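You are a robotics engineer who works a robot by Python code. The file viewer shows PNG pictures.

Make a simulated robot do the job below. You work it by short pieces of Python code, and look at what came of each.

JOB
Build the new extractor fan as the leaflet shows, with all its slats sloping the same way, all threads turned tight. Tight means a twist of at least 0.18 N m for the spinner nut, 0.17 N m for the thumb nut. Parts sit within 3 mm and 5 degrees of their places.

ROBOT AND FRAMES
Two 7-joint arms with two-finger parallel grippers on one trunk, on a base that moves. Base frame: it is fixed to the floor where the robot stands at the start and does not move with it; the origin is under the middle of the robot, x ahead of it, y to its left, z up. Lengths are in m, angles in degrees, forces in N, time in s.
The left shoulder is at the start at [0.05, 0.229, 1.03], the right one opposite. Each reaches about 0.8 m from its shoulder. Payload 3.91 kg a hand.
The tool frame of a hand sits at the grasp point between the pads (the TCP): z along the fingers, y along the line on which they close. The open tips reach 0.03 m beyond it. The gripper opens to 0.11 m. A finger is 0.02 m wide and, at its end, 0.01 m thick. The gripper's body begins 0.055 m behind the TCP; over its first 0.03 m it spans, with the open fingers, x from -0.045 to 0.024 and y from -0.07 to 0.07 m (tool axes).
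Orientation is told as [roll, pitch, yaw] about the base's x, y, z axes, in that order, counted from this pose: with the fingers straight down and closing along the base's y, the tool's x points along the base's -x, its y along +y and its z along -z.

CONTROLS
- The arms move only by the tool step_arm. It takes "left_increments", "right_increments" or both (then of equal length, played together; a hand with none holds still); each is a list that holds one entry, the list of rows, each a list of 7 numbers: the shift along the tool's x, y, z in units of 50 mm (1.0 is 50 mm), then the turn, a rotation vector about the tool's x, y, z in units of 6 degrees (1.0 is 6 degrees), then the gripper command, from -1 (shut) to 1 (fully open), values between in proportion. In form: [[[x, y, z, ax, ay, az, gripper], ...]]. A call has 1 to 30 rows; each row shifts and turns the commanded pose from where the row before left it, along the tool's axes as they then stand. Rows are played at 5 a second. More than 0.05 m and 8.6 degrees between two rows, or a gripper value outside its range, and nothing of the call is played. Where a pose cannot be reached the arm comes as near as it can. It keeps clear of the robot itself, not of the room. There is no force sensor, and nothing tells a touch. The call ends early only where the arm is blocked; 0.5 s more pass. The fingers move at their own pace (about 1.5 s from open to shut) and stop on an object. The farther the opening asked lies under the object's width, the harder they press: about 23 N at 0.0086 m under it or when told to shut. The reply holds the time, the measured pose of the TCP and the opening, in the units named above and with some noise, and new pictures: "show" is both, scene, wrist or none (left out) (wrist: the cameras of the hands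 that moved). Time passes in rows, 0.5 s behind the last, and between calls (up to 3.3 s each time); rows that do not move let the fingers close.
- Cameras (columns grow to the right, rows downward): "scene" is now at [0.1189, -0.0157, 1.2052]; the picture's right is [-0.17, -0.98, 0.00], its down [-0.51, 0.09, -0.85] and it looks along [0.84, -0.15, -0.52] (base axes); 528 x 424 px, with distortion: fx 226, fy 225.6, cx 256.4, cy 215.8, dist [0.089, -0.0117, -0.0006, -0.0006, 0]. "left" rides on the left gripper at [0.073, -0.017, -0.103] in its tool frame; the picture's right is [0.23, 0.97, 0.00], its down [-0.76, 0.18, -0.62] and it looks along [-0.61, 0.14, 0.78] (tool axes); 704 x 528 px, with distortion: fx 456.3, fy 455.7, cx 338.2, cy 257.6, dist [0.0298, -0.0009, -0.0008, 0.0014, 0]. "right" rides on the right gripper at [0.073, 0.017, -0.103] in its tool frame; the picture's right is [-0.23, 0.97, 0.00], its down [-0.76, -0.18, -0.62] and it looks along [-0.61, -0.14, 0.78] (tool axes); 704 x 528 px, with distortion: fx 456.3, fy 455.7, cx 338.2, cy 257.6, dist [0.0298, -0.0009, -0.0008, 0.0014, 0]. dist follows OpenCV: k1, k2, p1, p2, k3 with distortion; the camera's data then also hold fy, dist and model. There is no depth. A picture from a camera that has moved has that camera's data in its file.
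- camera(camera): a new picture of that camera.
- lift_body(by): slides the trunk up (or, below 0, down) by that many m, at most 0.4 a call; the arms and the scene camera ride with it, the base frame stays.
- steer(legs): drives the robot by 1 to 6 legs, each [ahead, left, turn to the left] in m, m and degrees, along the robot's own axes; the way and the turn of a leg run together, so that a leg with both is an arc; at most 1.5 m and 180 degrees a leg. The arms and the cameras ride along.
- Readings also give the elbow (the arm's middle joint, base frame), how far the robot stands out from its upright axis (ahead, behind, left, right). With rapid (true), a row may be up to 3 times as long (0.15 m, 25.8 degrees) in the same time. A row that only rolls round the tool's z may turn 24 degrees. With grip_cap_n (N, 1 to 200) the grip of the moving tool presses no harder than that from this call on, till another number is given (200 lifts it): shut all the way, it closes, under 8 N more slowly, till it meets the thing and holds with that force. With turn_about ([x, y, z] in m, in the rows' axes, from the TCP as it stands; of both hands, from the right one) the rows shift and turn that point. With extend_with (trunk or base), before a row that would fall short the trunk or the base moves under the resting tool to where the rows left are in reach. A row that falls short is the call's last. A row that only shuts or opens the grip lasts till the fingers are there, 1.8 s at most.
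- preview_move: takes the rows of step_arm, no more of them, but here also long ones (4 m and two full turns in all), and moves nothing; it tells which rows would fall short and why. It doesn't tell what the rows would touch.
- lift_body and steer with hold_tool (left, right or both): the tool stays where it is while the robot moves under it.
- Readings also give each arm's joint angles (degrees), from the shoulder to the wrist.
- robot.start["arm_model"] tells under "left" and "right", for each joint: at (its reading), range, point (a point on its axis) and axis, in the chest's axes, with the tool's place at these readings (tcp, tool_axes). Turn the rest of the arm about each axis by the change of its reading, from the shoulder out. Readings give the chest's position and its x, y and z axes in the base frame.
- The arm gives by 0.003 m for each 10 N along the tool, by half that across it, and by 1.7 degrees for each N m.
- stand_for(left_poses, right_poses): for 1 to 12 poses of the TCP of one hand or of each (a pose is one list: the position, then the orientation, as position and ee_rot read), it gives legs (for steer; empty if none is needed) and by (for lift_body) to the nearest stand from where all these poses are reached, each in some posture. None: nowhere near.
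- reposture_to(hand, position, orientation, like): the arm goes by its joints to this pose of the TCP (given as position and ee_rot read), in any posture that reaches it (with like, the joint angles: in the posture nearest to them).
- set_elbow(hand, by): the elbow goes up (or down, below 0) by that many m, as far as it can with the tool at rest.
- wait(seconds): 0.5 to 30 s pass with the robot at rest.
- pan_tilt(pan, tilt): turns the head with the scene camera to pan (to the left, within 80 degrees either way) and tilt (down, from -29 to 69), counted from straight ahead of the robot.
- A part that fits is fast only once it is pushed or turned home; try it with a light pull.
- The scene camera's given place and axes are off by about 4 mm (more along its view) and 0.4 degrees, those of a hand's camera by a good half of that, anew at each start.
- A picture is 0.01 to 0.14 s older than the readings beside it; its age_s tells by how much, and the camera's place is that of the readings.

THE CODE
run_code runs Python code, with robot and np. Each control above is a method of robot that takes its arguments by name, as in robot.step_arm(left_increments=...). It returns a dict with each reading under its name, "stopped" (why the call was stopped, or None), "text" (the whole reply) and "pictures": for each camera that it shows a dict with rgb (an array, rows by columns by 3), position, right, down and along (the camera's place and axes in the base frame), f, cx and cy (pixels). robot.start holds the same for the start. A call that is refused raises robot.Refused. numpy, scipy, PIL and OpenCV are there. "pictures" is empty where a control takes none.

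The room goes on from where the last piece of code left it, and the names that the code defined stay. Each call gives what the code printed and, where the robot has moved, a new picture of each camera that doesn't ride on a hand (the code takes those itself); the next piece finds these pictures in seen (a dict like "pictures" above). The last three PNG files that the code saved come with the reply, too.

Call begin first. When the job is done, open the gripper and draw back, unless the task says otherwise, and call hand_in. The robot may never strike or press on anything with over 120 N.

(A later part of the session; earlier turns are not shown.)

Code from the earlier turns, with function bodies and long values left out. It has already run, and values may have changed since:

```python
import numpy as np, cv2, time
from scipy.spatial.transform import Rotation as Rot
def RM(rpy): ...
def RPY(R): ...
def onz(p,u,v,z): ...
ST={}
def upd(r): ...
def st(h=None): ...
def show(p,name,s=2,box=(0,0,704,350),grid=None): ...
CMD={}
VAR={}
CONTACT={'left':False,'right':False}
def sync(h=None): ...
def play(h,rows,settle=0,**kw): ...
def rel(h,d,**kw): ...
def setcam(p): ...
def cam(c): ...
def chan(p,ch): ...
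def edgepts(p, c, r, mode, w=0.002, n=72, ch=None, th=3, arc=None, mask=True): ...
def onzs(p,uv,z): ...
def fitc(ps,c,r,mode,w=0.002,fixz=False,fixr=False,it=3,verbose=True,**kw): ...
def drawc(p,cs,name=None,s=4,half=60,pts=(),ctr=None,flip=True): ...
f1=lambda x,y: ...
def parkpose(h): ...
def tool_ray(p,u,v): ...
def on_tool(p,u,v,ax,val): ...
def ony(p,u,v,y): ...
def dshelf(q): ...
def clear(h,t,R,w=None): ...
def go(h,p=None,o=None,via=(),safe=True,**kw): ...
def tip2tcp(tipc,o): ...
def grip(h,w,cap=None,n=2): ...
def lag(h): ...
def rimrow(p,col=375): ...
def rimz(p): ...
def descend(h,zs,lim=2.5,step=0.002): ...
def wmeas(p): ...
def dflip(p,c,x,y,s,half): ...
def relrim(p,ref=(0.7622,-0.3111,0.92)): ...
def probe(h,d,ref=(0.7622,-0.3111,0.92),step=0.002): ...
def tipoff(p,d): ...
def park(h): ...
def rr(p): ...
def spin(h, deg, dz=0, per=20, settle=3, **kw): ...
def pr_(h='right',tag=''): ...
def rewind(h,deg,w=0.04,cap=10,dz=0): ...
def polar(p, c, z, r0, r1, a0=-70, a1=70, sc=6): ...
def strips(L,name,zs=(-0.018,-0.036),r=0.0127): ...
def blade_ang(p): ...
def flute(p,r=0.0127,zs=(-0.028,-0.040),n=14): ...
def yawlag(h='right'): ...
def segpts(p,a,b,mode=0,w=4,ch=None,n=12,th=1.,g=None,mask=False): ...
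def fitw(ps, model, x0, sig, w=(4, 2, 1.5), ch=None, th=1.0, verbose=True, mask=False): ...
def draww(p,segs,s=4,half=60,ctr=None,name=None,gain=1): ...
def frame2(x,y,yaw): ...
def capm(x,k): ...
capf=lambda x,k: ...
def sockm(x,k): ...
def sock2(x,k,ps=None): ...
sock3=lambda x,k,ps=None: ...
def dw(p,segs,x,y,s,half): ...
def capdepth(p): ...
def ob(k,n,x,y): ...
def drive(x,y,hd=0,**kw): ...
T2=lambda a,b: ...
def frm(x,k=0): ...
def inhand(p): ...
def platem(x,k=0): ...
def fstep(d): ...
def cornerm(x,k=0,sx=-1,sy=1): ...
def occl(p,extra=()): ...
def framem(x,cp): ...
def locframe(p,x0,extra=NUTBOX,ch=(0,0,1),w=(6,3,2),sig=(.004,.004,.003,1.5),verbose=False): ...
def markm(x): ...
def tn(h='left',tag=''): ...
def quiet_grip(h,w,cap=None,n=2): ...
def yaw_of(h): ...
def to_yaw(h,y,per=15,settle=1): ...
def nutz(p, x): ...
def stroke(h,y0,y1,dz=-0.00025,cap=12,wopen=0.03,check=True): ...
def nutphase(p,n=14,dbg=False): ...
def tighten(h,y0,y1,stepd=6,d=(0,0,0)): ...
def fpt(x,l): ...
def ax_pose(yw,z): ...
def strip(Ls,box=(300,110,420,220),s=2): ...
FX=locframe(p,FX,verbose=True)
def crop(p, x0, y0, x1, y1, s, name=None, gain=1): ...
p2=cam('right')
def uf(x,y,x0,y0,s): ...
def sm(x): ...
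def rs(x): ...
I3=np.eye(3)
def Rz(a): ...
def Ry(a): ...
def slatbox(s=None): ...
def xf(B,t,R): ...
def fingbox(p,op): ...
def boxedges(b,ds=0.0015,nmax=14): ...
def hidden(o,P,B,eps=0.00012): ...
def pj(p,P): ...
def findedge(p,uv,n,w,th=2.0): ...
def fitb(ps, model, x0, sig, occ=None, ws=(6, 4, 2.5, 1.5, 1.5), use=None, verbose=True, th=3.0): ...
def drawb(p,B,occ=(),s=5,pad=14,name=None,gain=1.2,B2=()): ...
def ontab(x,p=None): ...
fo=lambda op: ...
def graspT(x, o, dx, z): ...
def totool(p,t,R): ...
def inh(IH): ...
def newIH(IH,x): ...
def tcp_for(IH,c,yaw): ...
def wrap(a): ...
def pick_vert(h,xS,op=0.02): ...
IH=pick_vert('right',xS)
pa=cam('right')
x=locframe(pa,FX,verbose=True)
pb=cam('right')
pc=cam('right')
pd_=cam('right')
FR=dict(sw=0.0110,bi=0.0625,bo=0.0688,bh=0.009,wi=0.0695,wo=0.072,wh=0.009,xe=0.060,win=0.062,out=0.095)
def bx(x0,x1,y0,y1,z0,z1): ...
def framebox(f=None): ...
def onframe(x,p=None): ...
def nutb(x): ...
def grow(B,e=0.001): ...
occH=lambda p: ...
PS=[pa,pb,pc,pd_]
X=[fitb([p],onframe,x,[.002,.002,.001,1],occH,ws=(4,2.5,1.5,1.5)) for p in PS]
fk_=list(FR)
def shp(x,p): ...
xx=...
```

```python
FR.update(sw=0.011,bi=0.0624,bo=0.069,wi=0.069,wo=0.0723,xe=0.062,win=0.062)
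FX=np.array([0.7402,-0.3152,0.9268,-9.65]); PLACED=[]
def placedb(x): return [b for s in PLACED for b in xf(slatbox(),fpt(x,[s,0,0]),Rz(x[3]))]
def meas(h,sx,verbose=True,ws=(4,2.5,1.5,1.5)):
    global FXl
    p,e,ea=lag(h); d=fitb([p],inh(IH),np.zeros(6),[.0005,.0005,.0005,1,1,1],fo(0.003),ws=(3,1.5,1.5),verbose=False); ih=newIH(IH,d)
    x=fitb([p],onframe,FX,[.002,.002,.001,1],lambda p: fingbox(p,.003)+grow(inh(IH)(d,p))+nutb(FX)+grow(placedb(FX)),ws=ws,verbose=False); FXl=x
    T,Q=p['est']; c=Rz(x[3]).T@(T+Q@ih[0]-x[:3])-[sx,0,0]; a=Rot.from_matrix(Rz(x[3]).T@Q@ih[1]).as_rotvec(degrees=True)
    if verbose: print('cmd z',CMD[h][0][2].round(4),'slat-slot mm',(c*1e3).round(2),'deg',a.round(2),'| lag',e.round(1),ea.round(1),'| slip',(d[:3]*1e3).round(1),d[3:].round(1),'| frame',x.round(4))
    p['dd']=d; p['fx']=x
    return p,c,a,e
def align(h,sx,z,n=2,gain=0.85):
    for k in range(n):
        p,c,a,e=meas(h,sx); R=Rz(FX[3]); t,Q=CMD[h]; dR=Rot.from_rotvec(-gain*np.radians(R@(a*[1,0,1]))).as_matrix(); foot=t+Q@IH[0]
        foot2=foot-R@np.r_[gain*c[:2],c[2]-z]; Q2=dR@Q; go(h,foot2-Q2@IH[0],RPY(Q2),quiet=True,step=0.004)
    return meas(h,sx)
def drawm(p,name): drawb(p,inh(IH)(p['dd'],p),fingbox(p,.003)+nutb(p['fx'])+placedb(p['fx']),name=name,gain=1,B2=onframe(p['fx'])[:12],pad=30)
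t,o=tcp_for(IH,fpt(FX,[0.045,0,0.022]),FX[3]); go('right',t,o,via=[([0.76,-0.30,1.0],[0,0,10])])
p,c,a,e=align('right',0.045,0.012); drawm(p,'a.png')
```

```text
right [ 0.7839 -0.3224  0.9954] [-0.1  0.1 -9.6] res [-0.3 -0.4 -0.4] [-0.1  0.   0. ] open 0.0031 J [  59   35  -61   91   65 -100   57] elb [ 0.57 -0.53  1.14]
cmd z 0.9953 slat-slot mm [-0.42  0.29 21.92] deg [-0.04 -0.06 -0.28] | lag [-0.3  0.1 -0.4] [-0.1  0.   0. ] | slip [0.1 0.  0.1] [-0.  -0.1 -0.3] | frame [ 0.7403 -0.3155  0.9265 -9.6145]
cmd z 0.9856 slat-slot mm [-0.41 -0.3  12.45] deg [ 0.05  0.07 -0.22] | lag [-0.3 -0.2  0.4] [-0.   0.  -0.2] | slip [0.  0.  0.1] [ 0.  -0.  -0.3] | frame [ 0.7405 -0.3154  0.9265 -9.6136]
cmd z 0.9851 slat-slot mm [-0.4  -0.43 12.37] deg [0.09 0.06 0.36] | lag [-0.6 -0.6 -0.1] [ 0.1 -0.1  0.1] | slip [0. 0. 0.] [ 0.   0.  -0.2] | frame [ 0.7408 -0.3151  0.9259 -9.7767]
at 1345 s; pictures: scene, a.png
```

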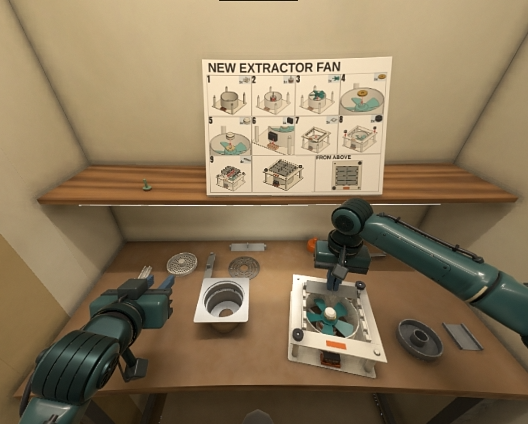

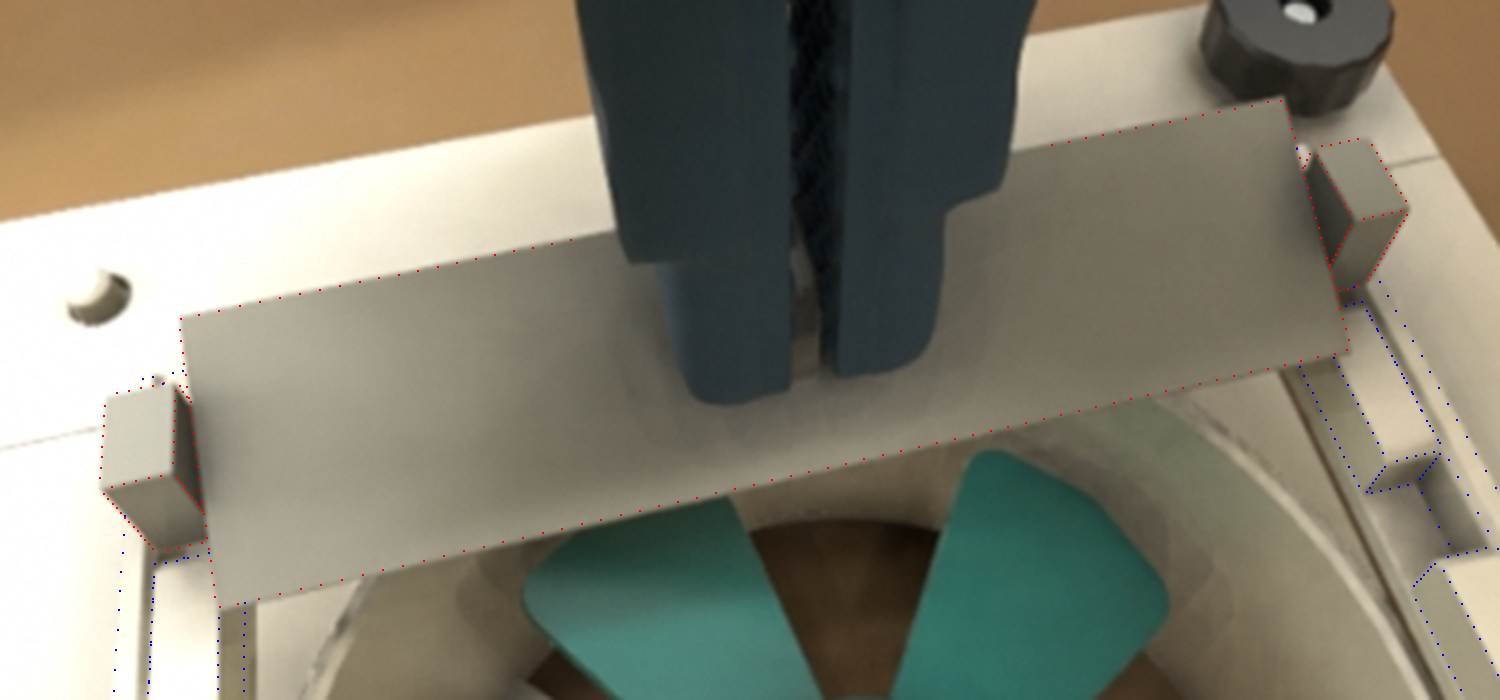

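```python
def nudge(h,dx,dy,dz,dyaw=0,**kw):
    t,Q=CMD[h]; go(h,t+Rz(FX[3])@np.array([dx,dy,dz]),RPY(Rz(dyaw)@Q),quiet=True,step=0.002,check=False)
nudge('right',0.0003,0.0003,-0.002,-0.2); CONTACT['right']=True
def lower(h,sx,steps):
    for dz in steps:
        nudge(h,0,0,-dz); p,c,a,e=meas(h,sx)
        if e[2]>1.8 or abs(a[0])>0.8: break
    return p,c,a,e
meas('right',0.045); p,c,a,e=lower('right',0.045,[0.002,0.002,0.002,0.002,0.002,0.001]); drawm(p,'a.png')
```

```text
cmd z 0.9831 slat-slot mm [0.41 0.29 9.86] deg [ 0.11  0.08 -0.25] | lag [ 0.1 -1.   0.1] [ 0.1  0.  -0.1] | slip [0.1 0.  0.1] [ 0.   0.  -0.3] | frame [ 0.7404 -0.3164  0.9266 -9.6596]
cmd z 0.9811 slat-slot mm [0.14 0.35 7.68] deg [ 0.2   0.35 -0.14] | lag [0.8 0.5 1. ] [ 0.1  0.  -0.1] | slip [0. 0. 0.] [ 0.1  0.3 -0.2] | frame [ 0.7412 -0.3149  0.9276 -9.6523]
cmd z 0.9791 slat-slot mm [0.34 0.48 6.  ] deg [ 0.15  0.2  -0.  ] | lag [ 0.7 -0.4  0. ] [ 0.  0. -0.] | slip [0.  0.  0.1] [ 0.1  0.1 -0.2] | frame [ 0.7409 -0.3159  0.9264 -9.6403]
cmd z 0.9771 slat-slot mm [0.35 0.34 3.92] deg [0.12 0.26 0.01] | lag [ 0.7 -1.   0.5] [ 0.  0. -0.] | slip [-0.  0.  0.] [ 0.1  0.2 -0.1] | frame [ 0.741  -0.3164  0.9269 -9.6617]
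cmd z 0.9751 slat-slot mm [0.21 0.32 1.83] deg [ 0.17  0.07 -0.04] | lag [-0.3  0.   0.5] [ 0.  0. -0.] | slip [0. 0. 0.] [ 0.1  0.  -0.1] | frame [ 0.7402 -0.3154  0.927  -9.6191]
cmd z 0.9731 slat-slot mm [-0.13  0.04  1.17] deg [ 0.17  0.13 -0.02] | lag [-0.3 -0.4  2.3] [ 0.1 -0.1 -0. ] | slip [-0.  0.  0.] [ 0.1  0.2 -0.1] | frame [ 0.7406 -0.3155  0.9274 -9.6592]
at 1350 s; pictures: scene, a.png
```

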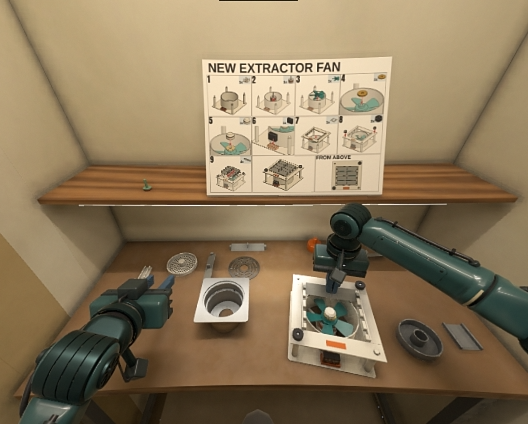

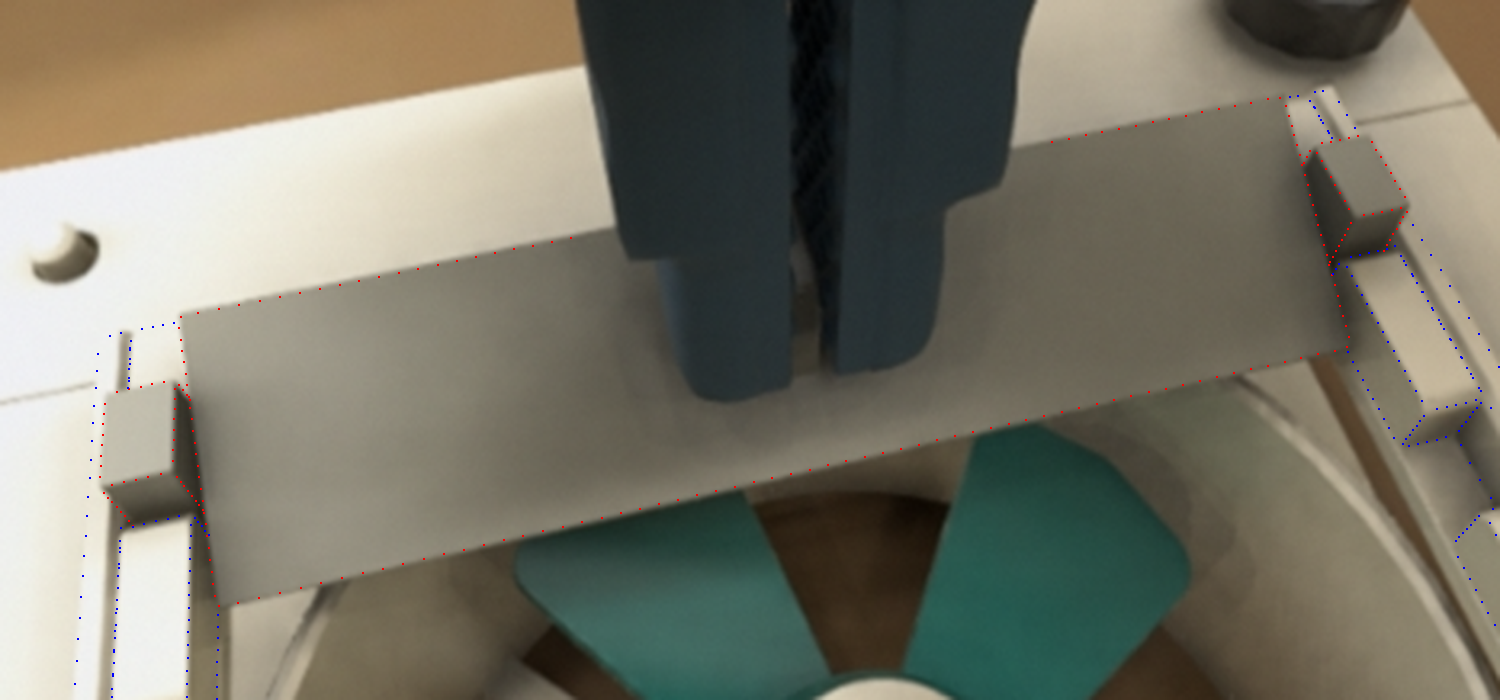

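```python
for k in range(4):
    nudge('right',0,0,-0.001); p,c,a,e=meas('right',0.045)
drawm(p,'a.png')
```

```text
cmd z 0.9721 slat-slot mm [-0.12 -0.01  1.1 ] deg [ 0.13  0.12 -0.06] | lag [-0.1 -0.3  3.3] [ 0.1 -0.1 -0. ] | slip [-0. -0. -0.] [ 0.   0.2 -0.1] | frame [ 0.7408 -0.3155  0.9275 -9.6182]
cmd z 0.9711 slat-slot mm [-0.07  0.04  1.18] deg [ 0.15  0.   -0.05] | lag [-0.1 -0.3  4.3] [ 0.1 -0.1 -0. ] | slip [0. 0. 0.] [ 0.1  0.  -0.1] | frame [ 0.7408 -0.3155  0.9274 -9.6379]
cmd z 0.9701 slat-slot mm [-0.13  0.03  1.15] deg [ 0.13  0.08 -0.03] | lag [-0.2 -0.3  5.3] [ 0.1 -0.1 -0. ] | slip [-0.  0.  0.] [ 0.   0.1 -0.1] | frame [ 0.7408 -0.3155  0.9275 -9.6376]
cmd z 0.9691 slat-slot mm [-0.11  0.04  1.14] deg [ 0.12  0.05 -0.05] | lag [-0.1 -0.3  6.3] [ 0.1 -0.1 -0. ] | slip [-0.  0.  0.] [ 0.   0.1 -0.1] | frame [ 0.7408 -0.3155  0.9275 -9.6387]
at 1354 s; pictures: scene, a.png
```

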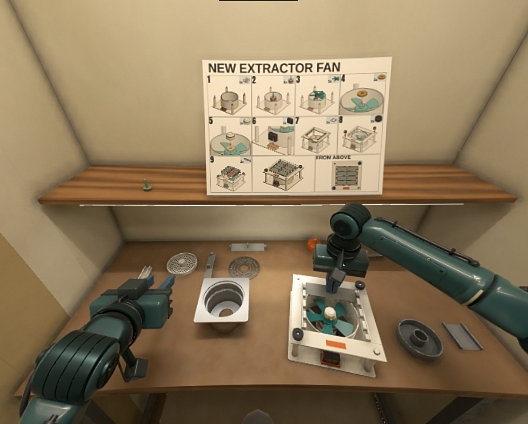

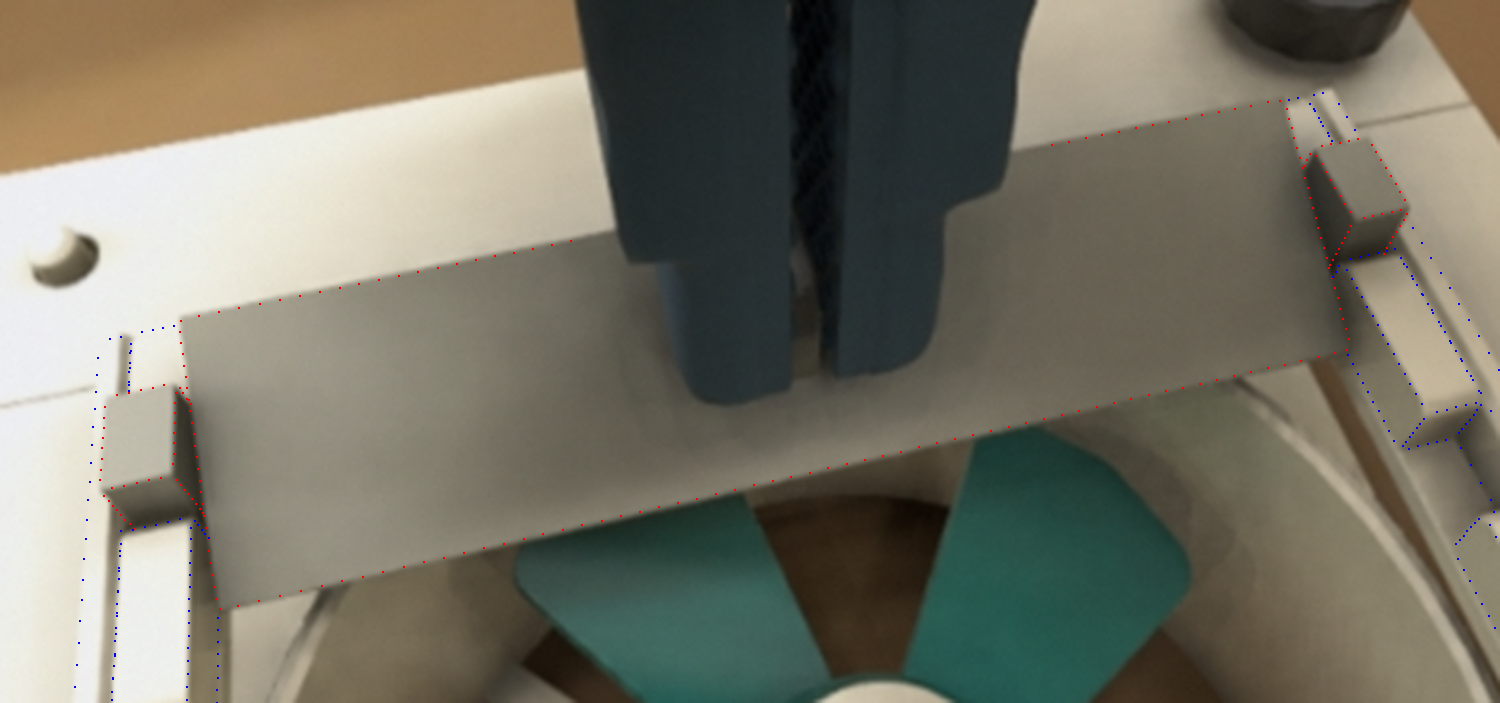

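```python
nudge('right',0,0,0.006); meas('right',0.045)
nudge('right',0,0,0.0018); meas('right',0.045)
nudge('right',0,0,-0.0035); meas('right',0.045)
nudge('right',0,0,0.0012)
grip('right',0.018); CONTACT['right']=False; VAR['right'][0]+=0.3
rel('right',[0,0,0.03],quiet=True); p=cam('right')
def chk(p,op,slots):
    x=fitb([p],onframe,FX,[.002,.002,.001,1],lambda p: fingbox(p,op)+nutb(FX)+grow(placedb(FX)),ws=(4,2.5,1.5,1.5),verbose=False); B=[]
    for s in slots:
        m=lambda d,p: xf(slatbox(),fpt(x,np.array([s,0,0])+d[:3]),Rz(x[3])@Rot.from_rotvec(d[3:],degrees=True).as_matrix())
        oth=[b for k in PLACED if k!=s for b in xf(slatbox(),fpt(x,[k,0,0.0005]),Rz(x[3]))]
        d=fitb([p],m,np.zeros(6),[.001,.001,.002,1,3,1],lambda p: fingbox(p,op)+onframe(x)+grow(oth,0.0005),ws=(4,2.5,1.5,1.5),verbose=False); print('slot',s,'mm',(d[:3]*1e3).round(1),'deg',d[3:].round(1)); B+=m(d,p)
    return x,B
PLACED.append(0.045); x,B=chk(p,0.018,[0.045]); drawb(p,B,fingbox(p,0.018),name='a.png',gain=1,pad=40,B2=onframe(x)[:12])
```

```text
cmd z 0.9751 slat-slot mm [-0.11  0.03  1.18] deg [ 0.13  0.07 -0.05] | lag [-0.1 -0.4  0.3] [ 0.1 -0.1 -0. ] | slip [-0.  0.  0.] [ 0.   0.1 -0.1] | frame [ 0.7408 -0.3155  0.9275 -9.6332]
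cmd z 0.9769 slat-slot mm [ 2.16 -1.06  3.68] deg [ 0.17 -0.18 -0.33] | lag [ 0.9 -0.9 -0.1] [-0.  -0.3  0.1] | slip [-0.  0.  0.] [ 0.1  0.1 -0.2] | frame [ 0.7399 -0.315   0.9263 -9.2962]
cmd z 0.9734 slat-slot mm [0.41 0.05 1.03] deg [0.18 0.12 0.07] | lag [ 0.7 -1.1  1.1] [ 0.1  0.  -0.1] | slip [0. 0. 0.] [ 0.1  0.1 -0.2] | frame [ 0.7411 -0.316   0.9267 -9.8587]
right opening 0.0181 res [ 1.  -0.9  0.6]
slot 0.045 mm [0.4 0.1 1.1] deg [-0.3 -0.5 -0.2]
at 1360 s; pictures: scene, a.png
```

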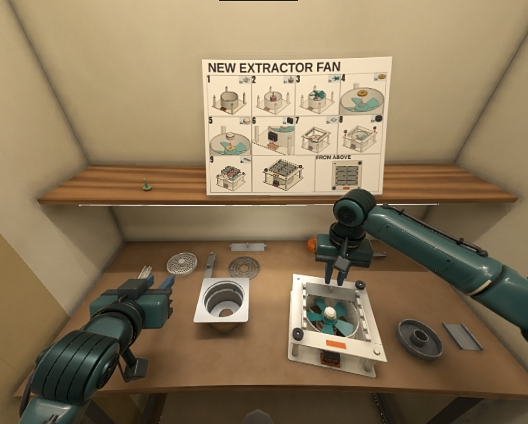

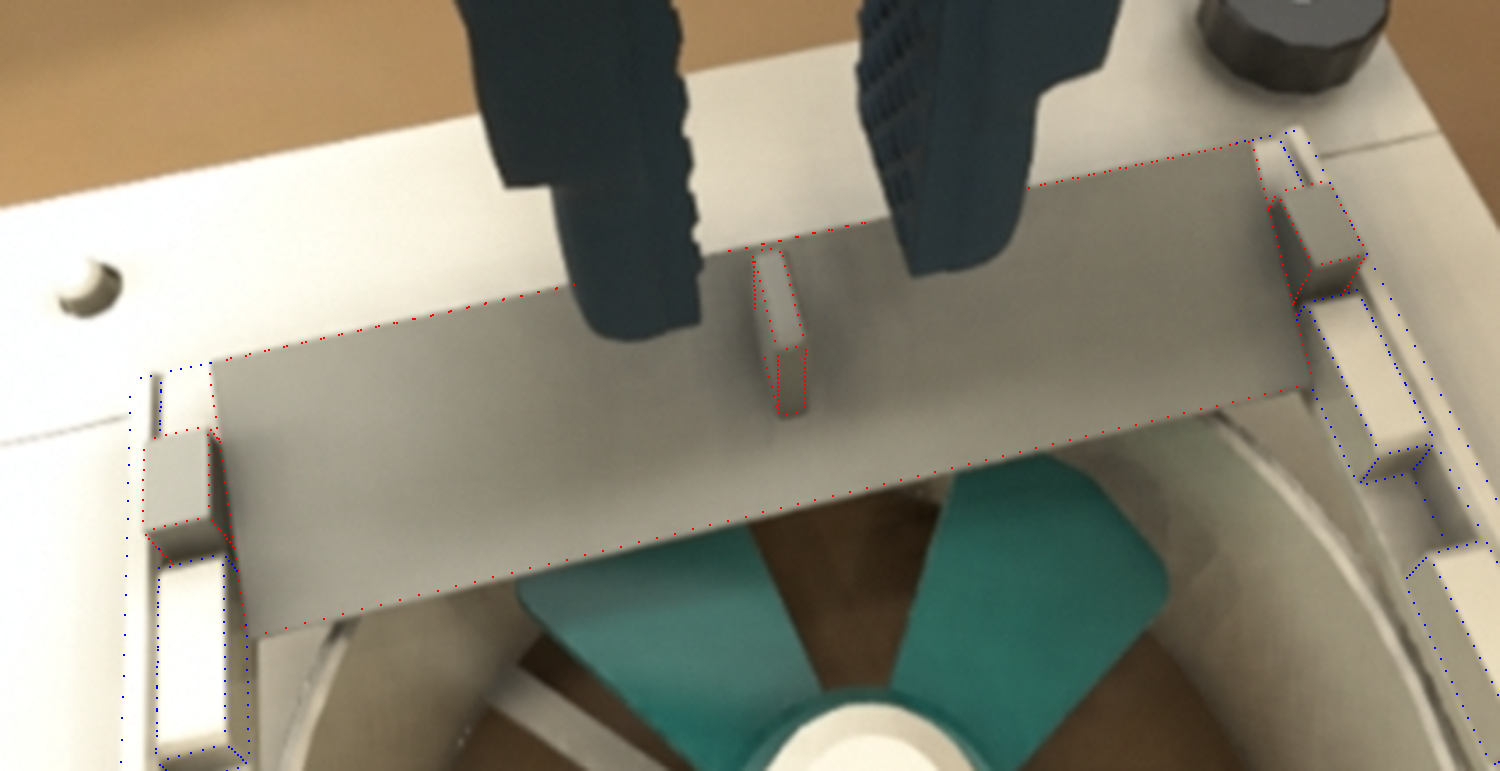

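```python
a=onz(p2,*uf(537,545,0,178,2),0.8503); b=onz(p2,*uf(987,418,0,178,2),0.8503); print(a,b)
x0=np.r_[(a+b)[:2]/2+[0.005,0],0.8503,180+np.degrees(np.arctan2(-(a-b)[0],(a-b)[1]))]
xD=fitb([p2],ontab,x0,[.004,.004,.0004,3],fo(0.0443),ws=(8,5,3,1.5,1.5))
go('right',[0.78,-0.48,1.01],[0,-25,0]); upd(robot.set_elbow(hand='right',by=-0.15)); sync('right')
OD=[0,-32,wrap(xD[3]-180)]
go('right',[0.95,xD[1],0.925],OD,via=[([0.86,-0.52,0.95],OD)]); p=cam('right'); xD=fitb([p],ontab,xD,[.004,.004,.0004,2],fo(0.018),ws=(8,5,3,1.5,1.5)); drawb(p,ontab(xD),fingbox(p,.018),name='a.png',gain=1.5)
```

```text
[ 0.9905 -0.4521  0.8503] [ 0.9981 -0.5815  0.8503]
fitb [  0.9993  -0.517    0.8501 183.9367] n 224 mad 0.24
right [ 0.7804 -0.4802  1.0098] [  0. -25.   0.] res [ 0.9 -0.4 -0.3] [ 0.1 -0.1  0.1] open 0.0181 J [ 47  66 -54 108  58 -70  38] elb [ 0.45 -0.64  1.18]
right [ 0.9505 -0.5175  0.9249] [ -0.  -31.9   4. ] res [ 0.4 -0.4 -0.1] [-0.  0.  0.] open 0.0181 J [ 45  24 -13  51  32 -63 -11] elb [ 0.55 -0.49  1.08]
fitb [  1.0012  -0.5172   0.8502 183.8498] n 239 mad 0.24
at 1366 s; pictures: scene, a.png
```

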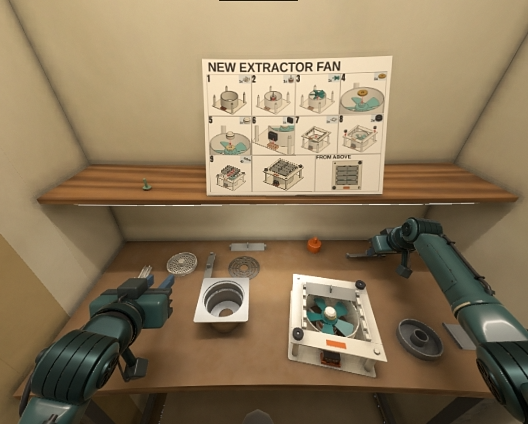

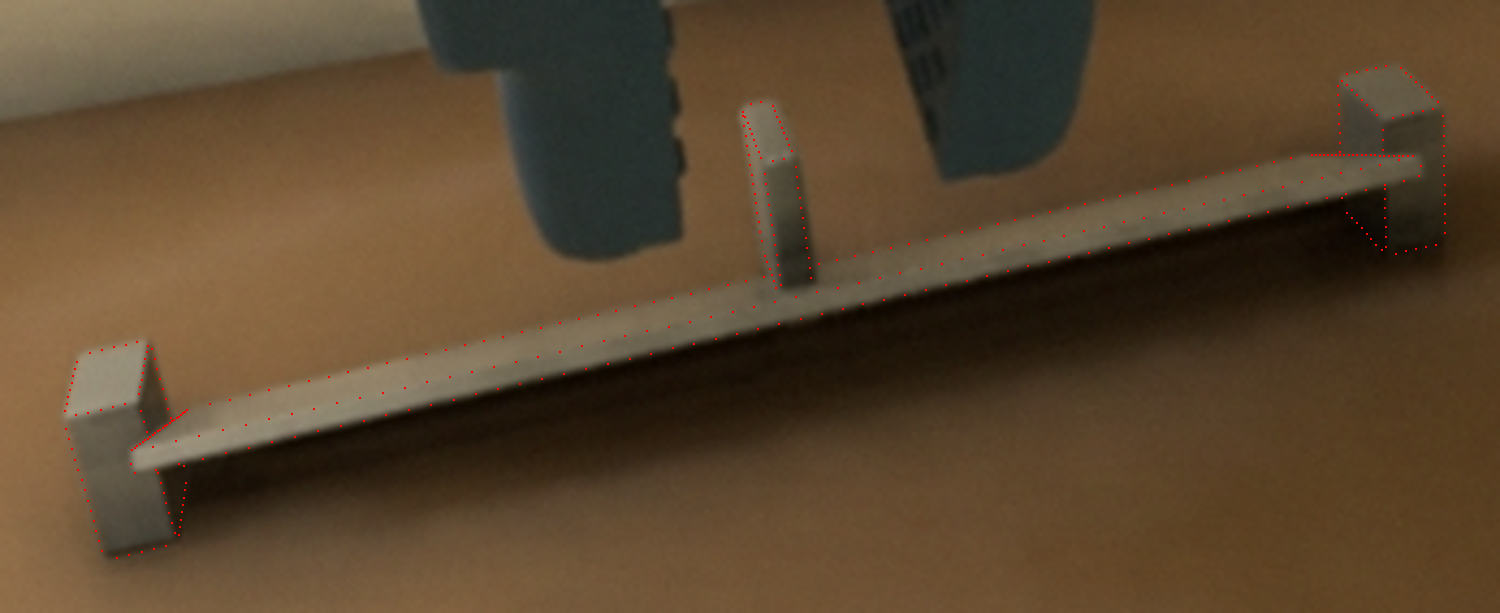

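```python
def pick_tilt(h,xS,ofun,dx,z,op=0.018):
    o=ofun(xS); G=graspT(xS,o,dx,z)
    go(h,G-0.006*RM(o)[:,2]+[0,0,0.005],o,quiet=True); p=cam(h); xS=fitb([p],ontab,xS,[.002,.002,.0004,1],fo(op)); o=ofun(xS)
    G=graspT(xS,o,dx,z)-(p['est'][0]-CMD[h][0])*0.5
    go(h,G,o,step=0.004); p=cam(h); x=fitb([p],ontab,xS,[.002,.002,.0004,1],fo(op)); print('slat in tool before',totool(p,x[:3],I3)[0])
    CONTACT[h]=True; grip(h,0.0,cap=200,n=3); p=cam(h); x=fitb([p],ontab,x,[.002,.002,.0004,1],fo(0.003)); IH=totool(p,x[:3],Rz(x[3]))
    rel(h,[0,0,0.010],quiet=True); CONTACT[h]=False; p=cam(h); d=fitb([p],inh(IH),np.zeros(6),[.001,.001,.001,1,2,1],fo(0.003)); IH=newIH(IH,d)
    print('IH',IH[0],ST[h+'_opening']); drawb(p,inh(IH)(np.zeros(6),p),fingbox(p,.003),name='a.png',gain=1.4); return IH
IH=pick_tilt('right',xD,lambda x:[0,-30,wrap(x[3]-180)],0.0037,0.019)
```

```text
fitb [  1.0004  -0.5175   0.8505 184.0645] n 239 mad 0.32
Traceback (most recent call last):
  File "code169", line 9, in <module>
    IH=pick_tilt('right',xD,lambda x:[0,-30,wrap(x[3]-180)],0.0037,0.019)
  File "code169", line 5, in pick_tilt
    go(h,G,o,step=0.004); p=cam(h); x=fitb([p],ontab,xS,[.002,.002,.0004,1],fo(op)); print('slat in tool before',totool(p,x[:3],I3)[0])
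    ~~^^^^^^^^^^^^^^^^^^
RuntimeError: preview: right hand would fall short: row 3 (row 3: the arm is stretched; short by 0.005 m and 0.0 degrees; the last pose is in reach with the trunk moved by -0.05 m; with extend_with the robot looks for a place from which the rows are in reach)
at 1367 s; pictures: scene
```

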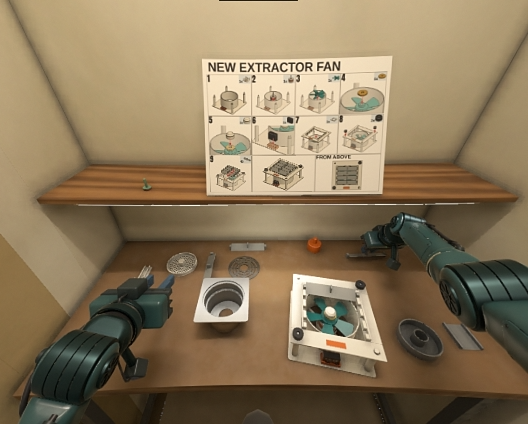

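```python
st('right')
go('right',[0.86,-0.515,0.94],[0,-32,4],via=[([0.95,-0.52,0.925],[0,-32,4])])
drive(0.35,-0.15,0); st()
go('right',[0.955,xD[1],0.925],[0,-31,4]); p=cam('right'); xD=fitb([p],ontab,xD,[.004,.004,.0004,2],fo(0.018),ws=(10,6,4,2,1.5)); drawb(p,ontab(xD),fingbox(p,.018),name='b.png',gain=1.5)
```

```text
right [ 0.9869 -0.5177  0.9053] [ -0.3 -30.    3.9] open 0.0181 J [65.6, 16.2, -15.8, 9.3, 33.6, -47.0, -23.9] elb [ 0.616 -0.444  1.163]
right [ 0.8597 -0.5149  0.9398] [ -0.  -31.9   4. ] res [-0.8  0.2 -0.5] [-0.1  0.1 -0.1] open 0.0181 J [ 25  33  -9  84  35 -73   0] elb [ 0.47 -0.53  1.04]
base [ 0.348  -0.1464  0.3   ] out [0.598, 0.295, 0.345, 0.459]
left [0.7734 0.0648 1.0502] [  0.4 -65.   -0.5] open 0.0327 J [-10.5, 11.9, -9.9, 139.6, -7.2, -64.1, 16.8] elb [0.358 0.143 0.967]
right [ 0.9207 -0.523   0.9396] [ -0.1 -31.8   4.4] open 0.0181 J [24.9, 32.9, -8.8, 83.5, 34.8, -72.8, -0.2] elb [ 0.526 -0.539  1.041]
base [ 0.348  -0.1464] 0.3 chest z 1.271 out [0.598, 0.295, 0.345, 0.459]
right [ 0.9549 -0.5174  0.9253] [ -0.1 -30.9   3.9] res [-0.1 -0.1  0.2] [-0.   0.  -0.1] open 0.0181 J [ 32  29 -12  72  33 -70  -2] elb [ 0.56 -0.52  1.05]
fitb [  1.0002  -0.5173   0.8501 184.0059] n 237 mad 0.25
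at 1373 s; pictures: scene, b.png
```

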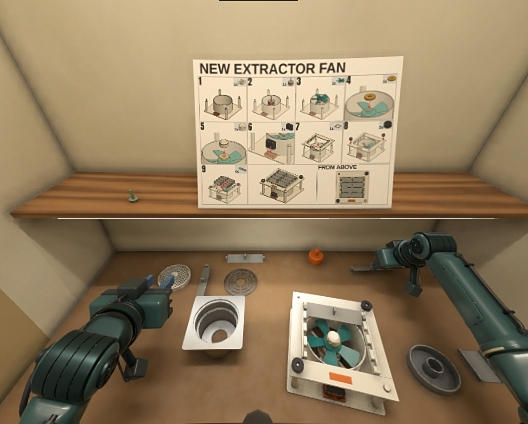

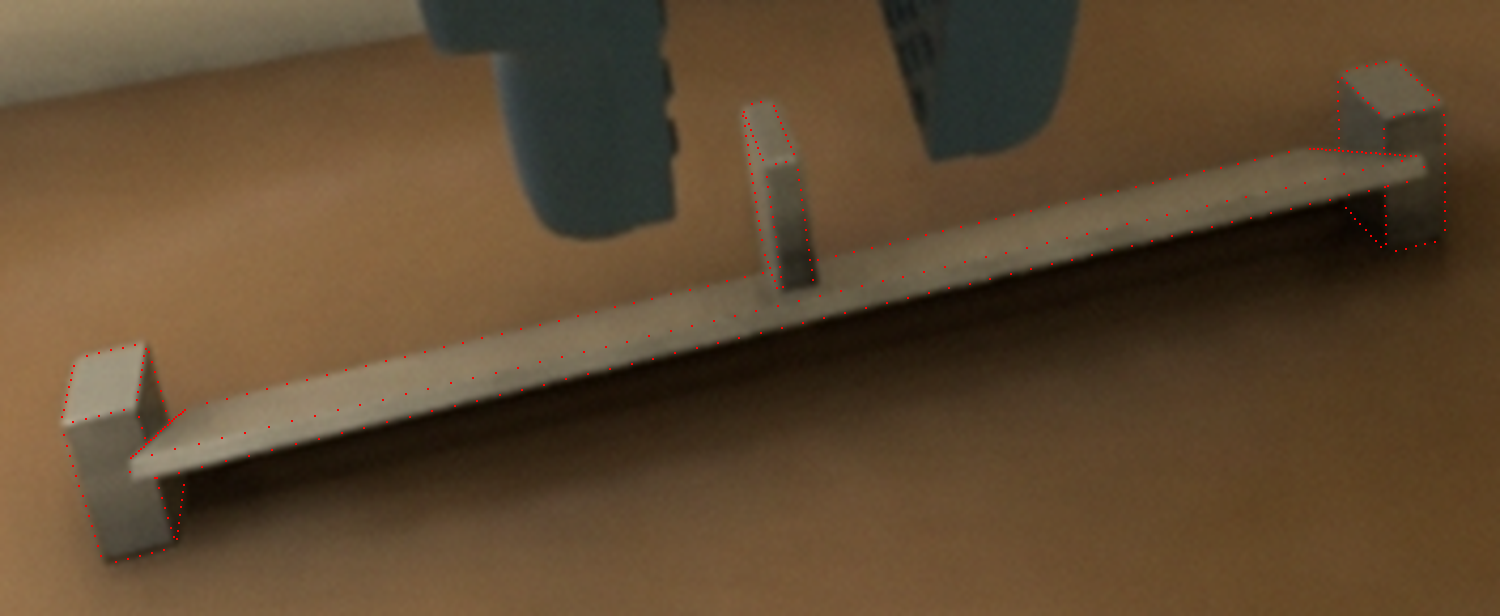

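```python
IH=pick_tilt('right',xD,lambda x:[0,-30,wrap(x[3]-180)],0.0037,0.019)
```

```text
fitb [  1.0007  -0.5175   0.8505 183.9969] n 241 mad 0.35
right [ 0.9894 -0.5182  0.8952] [  0.  -30.    4.1] res [-0.4  0.2 -1.4] [ 0.1 -0.1  0.3] open 0.0181 J [ 40  25 -14  54  32 -62  -8] elb [ 0.59 -0.5   1.07]
fitb [  0.9996  -0.5171   0.8504 184.0501] n 234 mad 0.32
slat in tool before [0.0135 0.0005 0.0433]
right opening 0.003 res [-0.5  0.7 -1.1]
fitb [  0.9998  -0.5181   0.8501 183.6223] n 190 mad 0.21
fitb [-0.0001  0.0001 -0.     -0.1229 -0.0439  0.0327] n 194 mad 0.25
IH [ 0.0135 -0.0001  0.0433] 0.003
at 1377 s; pictures: scene, a.png
```

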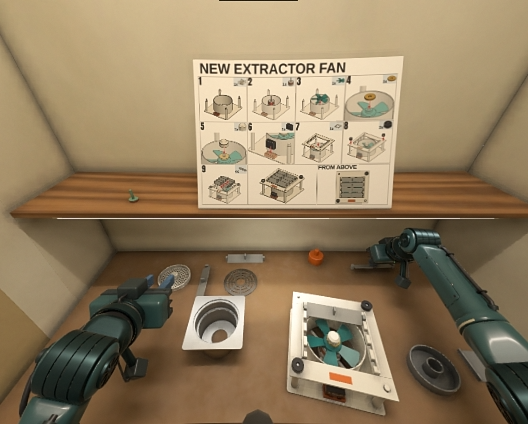

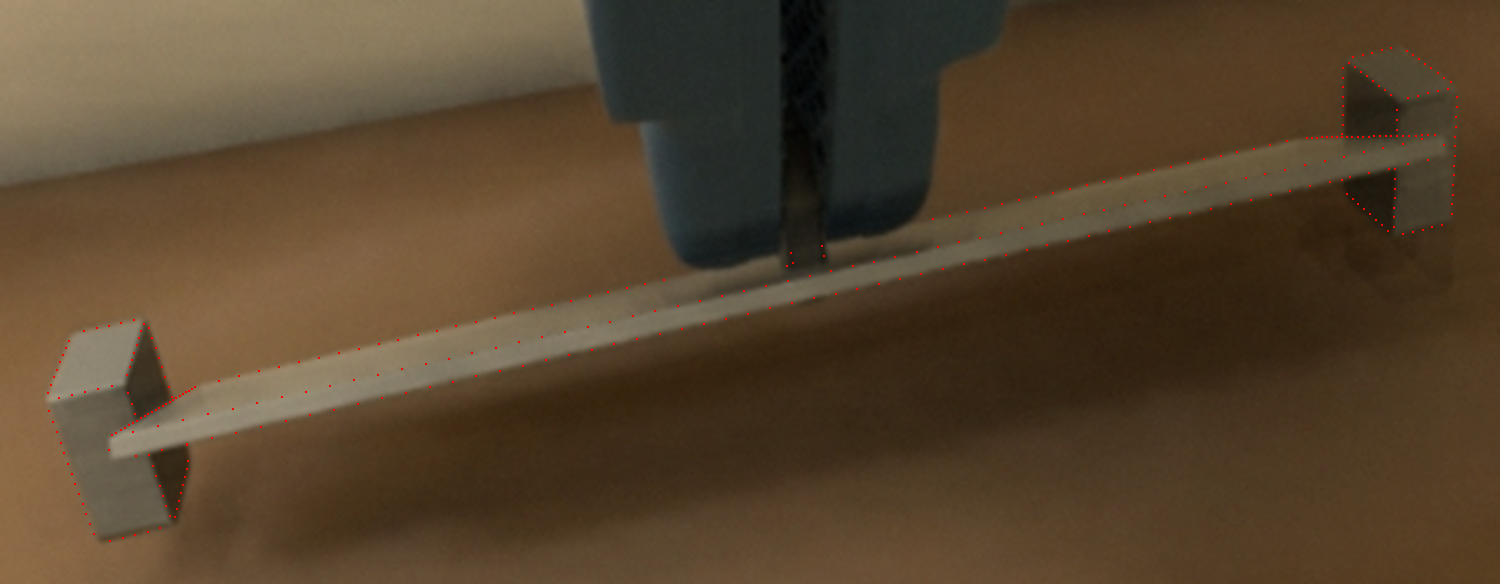

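```python
def setdown(h,IH,xy,yaw,op=0.018):
    t,o=tcp_for(IH,[*xy,0.87],yaw); go(h,t,o,quiet=True); p=cam(h); d=fitb([p],inh(IH),np.zeros(6),[.001,.001,.001,1,2,1],fo(0.003)); IH=newIH(IH,d)
    t,o=tcp_for(IH,[*xy,0.854],yaw); go(h,t,o,quiet=True); CONTACT[h]=True
    t,o=tcp_for(IH,[*xy,0.8494],yaw); go(h,t,o,step=0.002,check=False); print(lag(h)[1:])
    grip(h,op); CONTACT[h]=False; VAR[h][0]+=0.3
    rel(h,-0.015*CMD[h][1][:,2]+[0,0,0.025],quiet=True); p=cam(h); return fitb([p],ontab,[*xy,0.8503,yaw],[.003,.003,.0004,2],fo(op))
go('right',[0.87,-0.53,0.92],[0,-30,6],quiet=True)
xS=setdown('right',IH,(0.80,-0.53),188)
go('right',[0.80,-0.53,0.98],[0,-28,5],quiet=True)
drive(0.29,-0.138,0)
go('right',[0.78,-0.525,0.96],[0,0,0],quiet=True)
go('right',[0.80,-0.53,0.93],[0,0,wrap(xS[3])],via=[([0.79,-0.528,0.94],[0,0,-60]),([0.79,-0.528,0.94],[0,0,-120])])
p=cam('right'); xS=fitb([p],ontab,xS,[.005,.005,.0004,2],fo(0.018),ws=(12,8,5,3,1.5,1.5)); drawb(p,ontab(xS),fingbox(p,.018),name='a.png')
```

```text
fitb [-0.0001  0.     -0.0001 -0.1275  0.0498 -0.1444] n 205 mad 0.21
right [ 0.7899 -0.5312  0.8937] [ -0.2 -30.2   8.3] res [ 0.2 -0.2  1.9] [ 0.   0.2 -0.3] open 0.003 J [ -5  40   2 105  40 -68   0] elb [ 0.4  -0.57  1.03]
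(array([-0.348 , -0.8576,  1.658 ]), array([ 0.0203,  0.183 , -0.2566]))
right opening 0.0181 res [ 1.2 -0.5 -0.2]
fitb [  0.8007  -0.5301   0.8506 187.642 ] n 249 mad 0.23
base [ 0.2916 -0.1363 -0.2   ] out [0.474, 0.295, 0.345, 0.517]
right [ 0.7999 -0.5295  0.9302] [  -0.    -0.  -172.3] res [-0.1  0.6  0.2] [0.1 0.1 0. ] open 0.0181 J [  35   11   16   74    0 -111  153] elb [ 0.53 -0.43  1.03]
fitb [  0.799   -0.5304   0.8506 187.7385] n 221 mad 0.46
at 1397 s; pictures: scene, a.png
```

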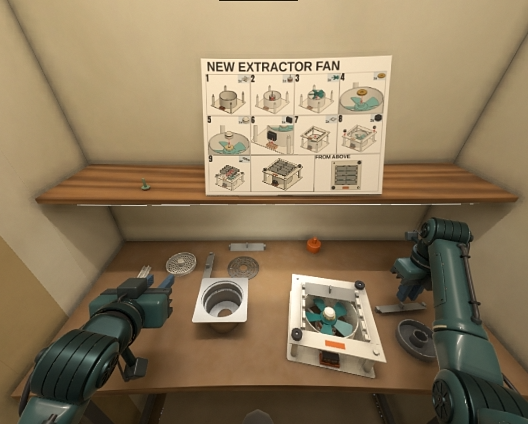

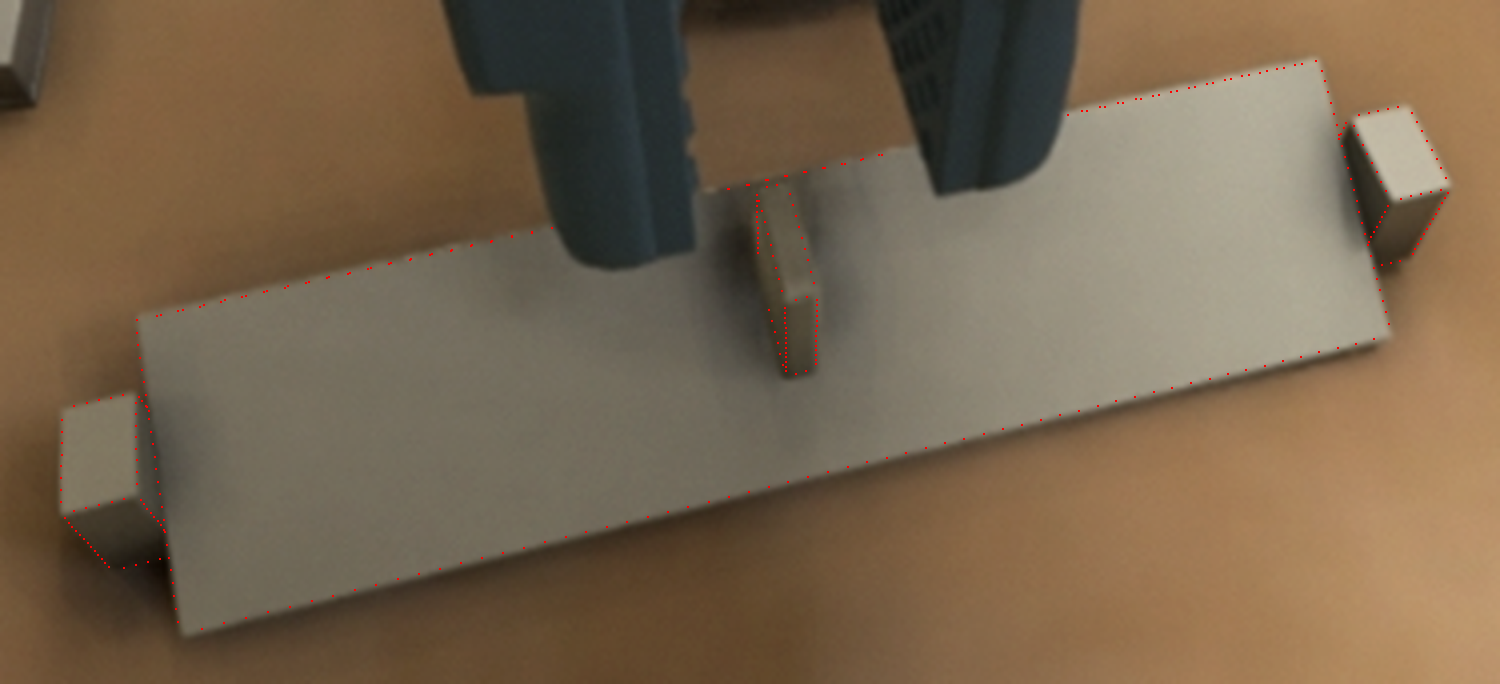

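```python
IH=pick_vert('right',xS,0.018)
go('right',[0.77,-0.535,0.965],[0,0,-168],via=[([0.785,-0.533,0.95],[0,0,-171])],quiet=True)
go('right',[0.765,-0.53,1.02],[0,0,-9.5],via=[([0.765,-0.535,0.97],[0,0,-120]),([0.765,-0.535,0.99],[0,0,-60])])
t,o=tcp_for(IH,fpt(FX,[0.012,0,0.046]),FX[3]); go('right',t,o)
p,c,a,e=meas('right',0.015,ws=(8,5,3,1.5,1.5)); FX=FXl.copy(); drawm(p,'b.png')
```

```text
fitb [  0.7995  -0.5304   0.8502 187.7046] n 215 mad 0.51
right [ 0.8006 -0.5301  0.8967] [  -0.    -0.  -172.3] res [ 0.6  0.6 -0.4] [ 0.1  0.1 -0. ] open 0.0181 J [  34   11   16   70   -1 -105  152] elb [ 0.52 -0.43  1.03]
fitb [  0.7989  -0.5303   0.8502 187.7709] n 200 mad 0.35
slat in tool before [-0.0016 -0.      0.0462]
right opening 0.0033 res [ 0.7  0.8 -0.2]
fitb [  0.7989  -0.5299   0.8501 187.6989] n 150 mad 0.28
fitb [-0.     -0.0001 -0.      0.0873 -0.1077 -0.0331] n 152 mad 0.32
IH [-0.0017 -0.0003  0.046 ] [ 0.174  -0.0331 -0.0675] 0.0033
right [ 0.765  -0.5299  1.0203] [ 0.  -0.  -9.5] res [-0.1  0.2  0.5] [ 0.1 -0.1  0.1] open 0.0033 J [  52  -12   48   90  -48 -115  -44] elb [ 0.59 -0.31  1.1 ]
Traceback (most recent call last):
  File "code173", line 4, in <module>
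    t,o=tcp_for(IH,fpt(FX,[0.012,0,0.046]),FX[3]); go('right',t,o)
                                                   ~~^^^^^^^^^^^^^
RuntimeError: preview: right hand would fall short: row 2, 3, 4, 5, 6, 7, 8 (row 2: the arm would meet the robot's body; short by 0.006 m and 0.0 degrees; another posture of the arm reaches the last pose; with extend_with the robot looks for a place from which the rows are in reach)
at 1408 s; pictures: scene, a.png
```

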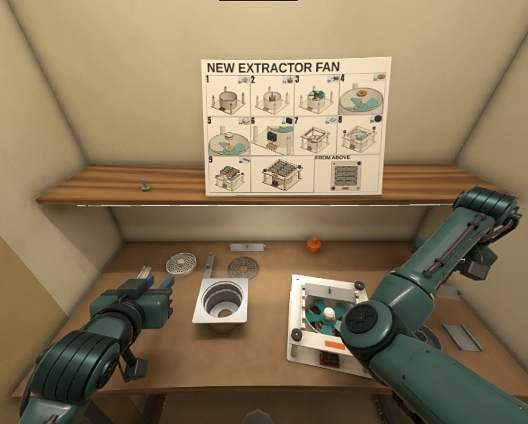

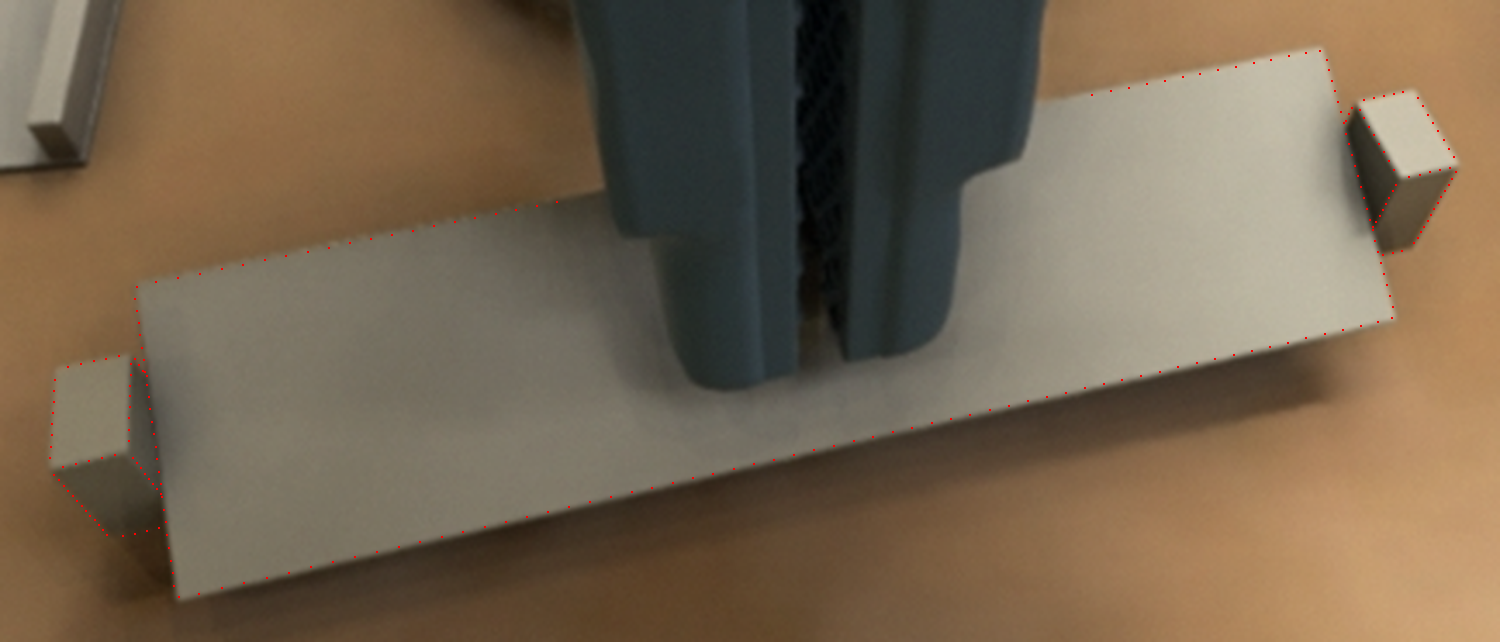

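```python
go('right',[0.785,-0.53,1.02],[0,-30,-5])
upd(robot.set_elbow(hand='right',by=-0.2)); sync('right'); st('right')
```

```text
right [ 0.7852 -0.5296  1.0203] [ -0. -30.  -5.] res [0.6 1.1 0.6] [-0.1 -0.1 -0.2] open 0.0033 J [ 43 -19  51 108 -24 -98 -50] elb [ 0.56 -0.28  1.06]
right [ 0.7856 -0.5287  1.0207] [ -0.3 -29.9  -4.9] open 0.0033 J [27.9, -0.6, 29.7, 107.5, -2.0, -104.1, -26.0] elb [ 0.498 -0.374  1.006]
at 1411 s; pictures: scene
```

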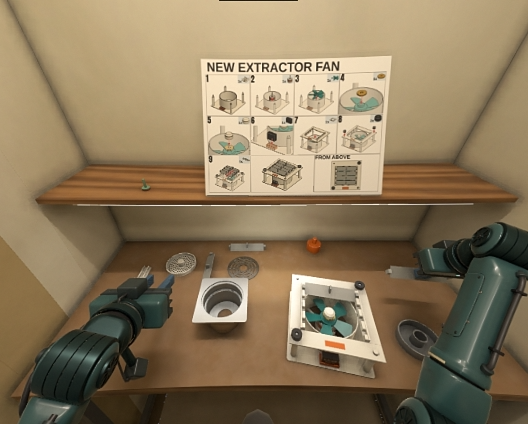

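```python
upd(robot.set_elbow(hand='right',by=-0.2)); sync('right'); st('right')
go('right',[0.77,-0.45,1.03],[0,-30,10])
```

```text
right [ 0.7857 -0.5285  1.0207] [ -0.2 -29.9  -5.1] open 0.0033 J [24.3, 6.5, 23.8, 107.5, 5.9, -103.8, -17.4] elb [ 0.484 -0.408  0.996]
right [ 0.7696 -0.4498  1.0288] [  0.1 -30.2  10.2] res [-0.4  0.2 -1. ] [ 0.1 -0.2  0.2] open 0.0033 J [  21    3   18  115   11 -109  -22] elb [ 0.47 -0.39  0.99]
at 1413 s; pictures: scene
```

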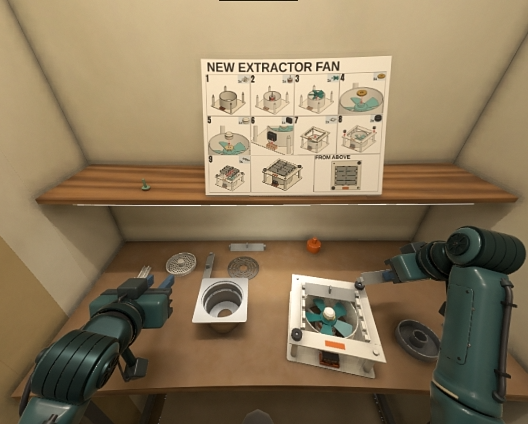

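```python
go('right',[0.78,-0.31,1.035],[0,-35,-5])
upd(robot.set_elbow(hand='right',by=0.03)); sync('right'); st('right')
```

```text
right [ 0.7795 -0.3099  1.0352] [ -0.  -35.   -4.9] res [-0.8  0.2  0.3] [-0.   0.1  0.1] open 0.0033 J [  18   -7   -9  118  -12 -103    8] elb [ 0.45 -0.33  0.98]
right [ 0.7785 -0.3096  1.0353] [ -0.1 -34.8  -4.9] open 0.0033 J [26.0, 18.0, -26.3, 118.1, 9.7, -103.2, 35.2] elb [ 0.484 -0.452  1.011]
at 1416 s; pictures: scene
```

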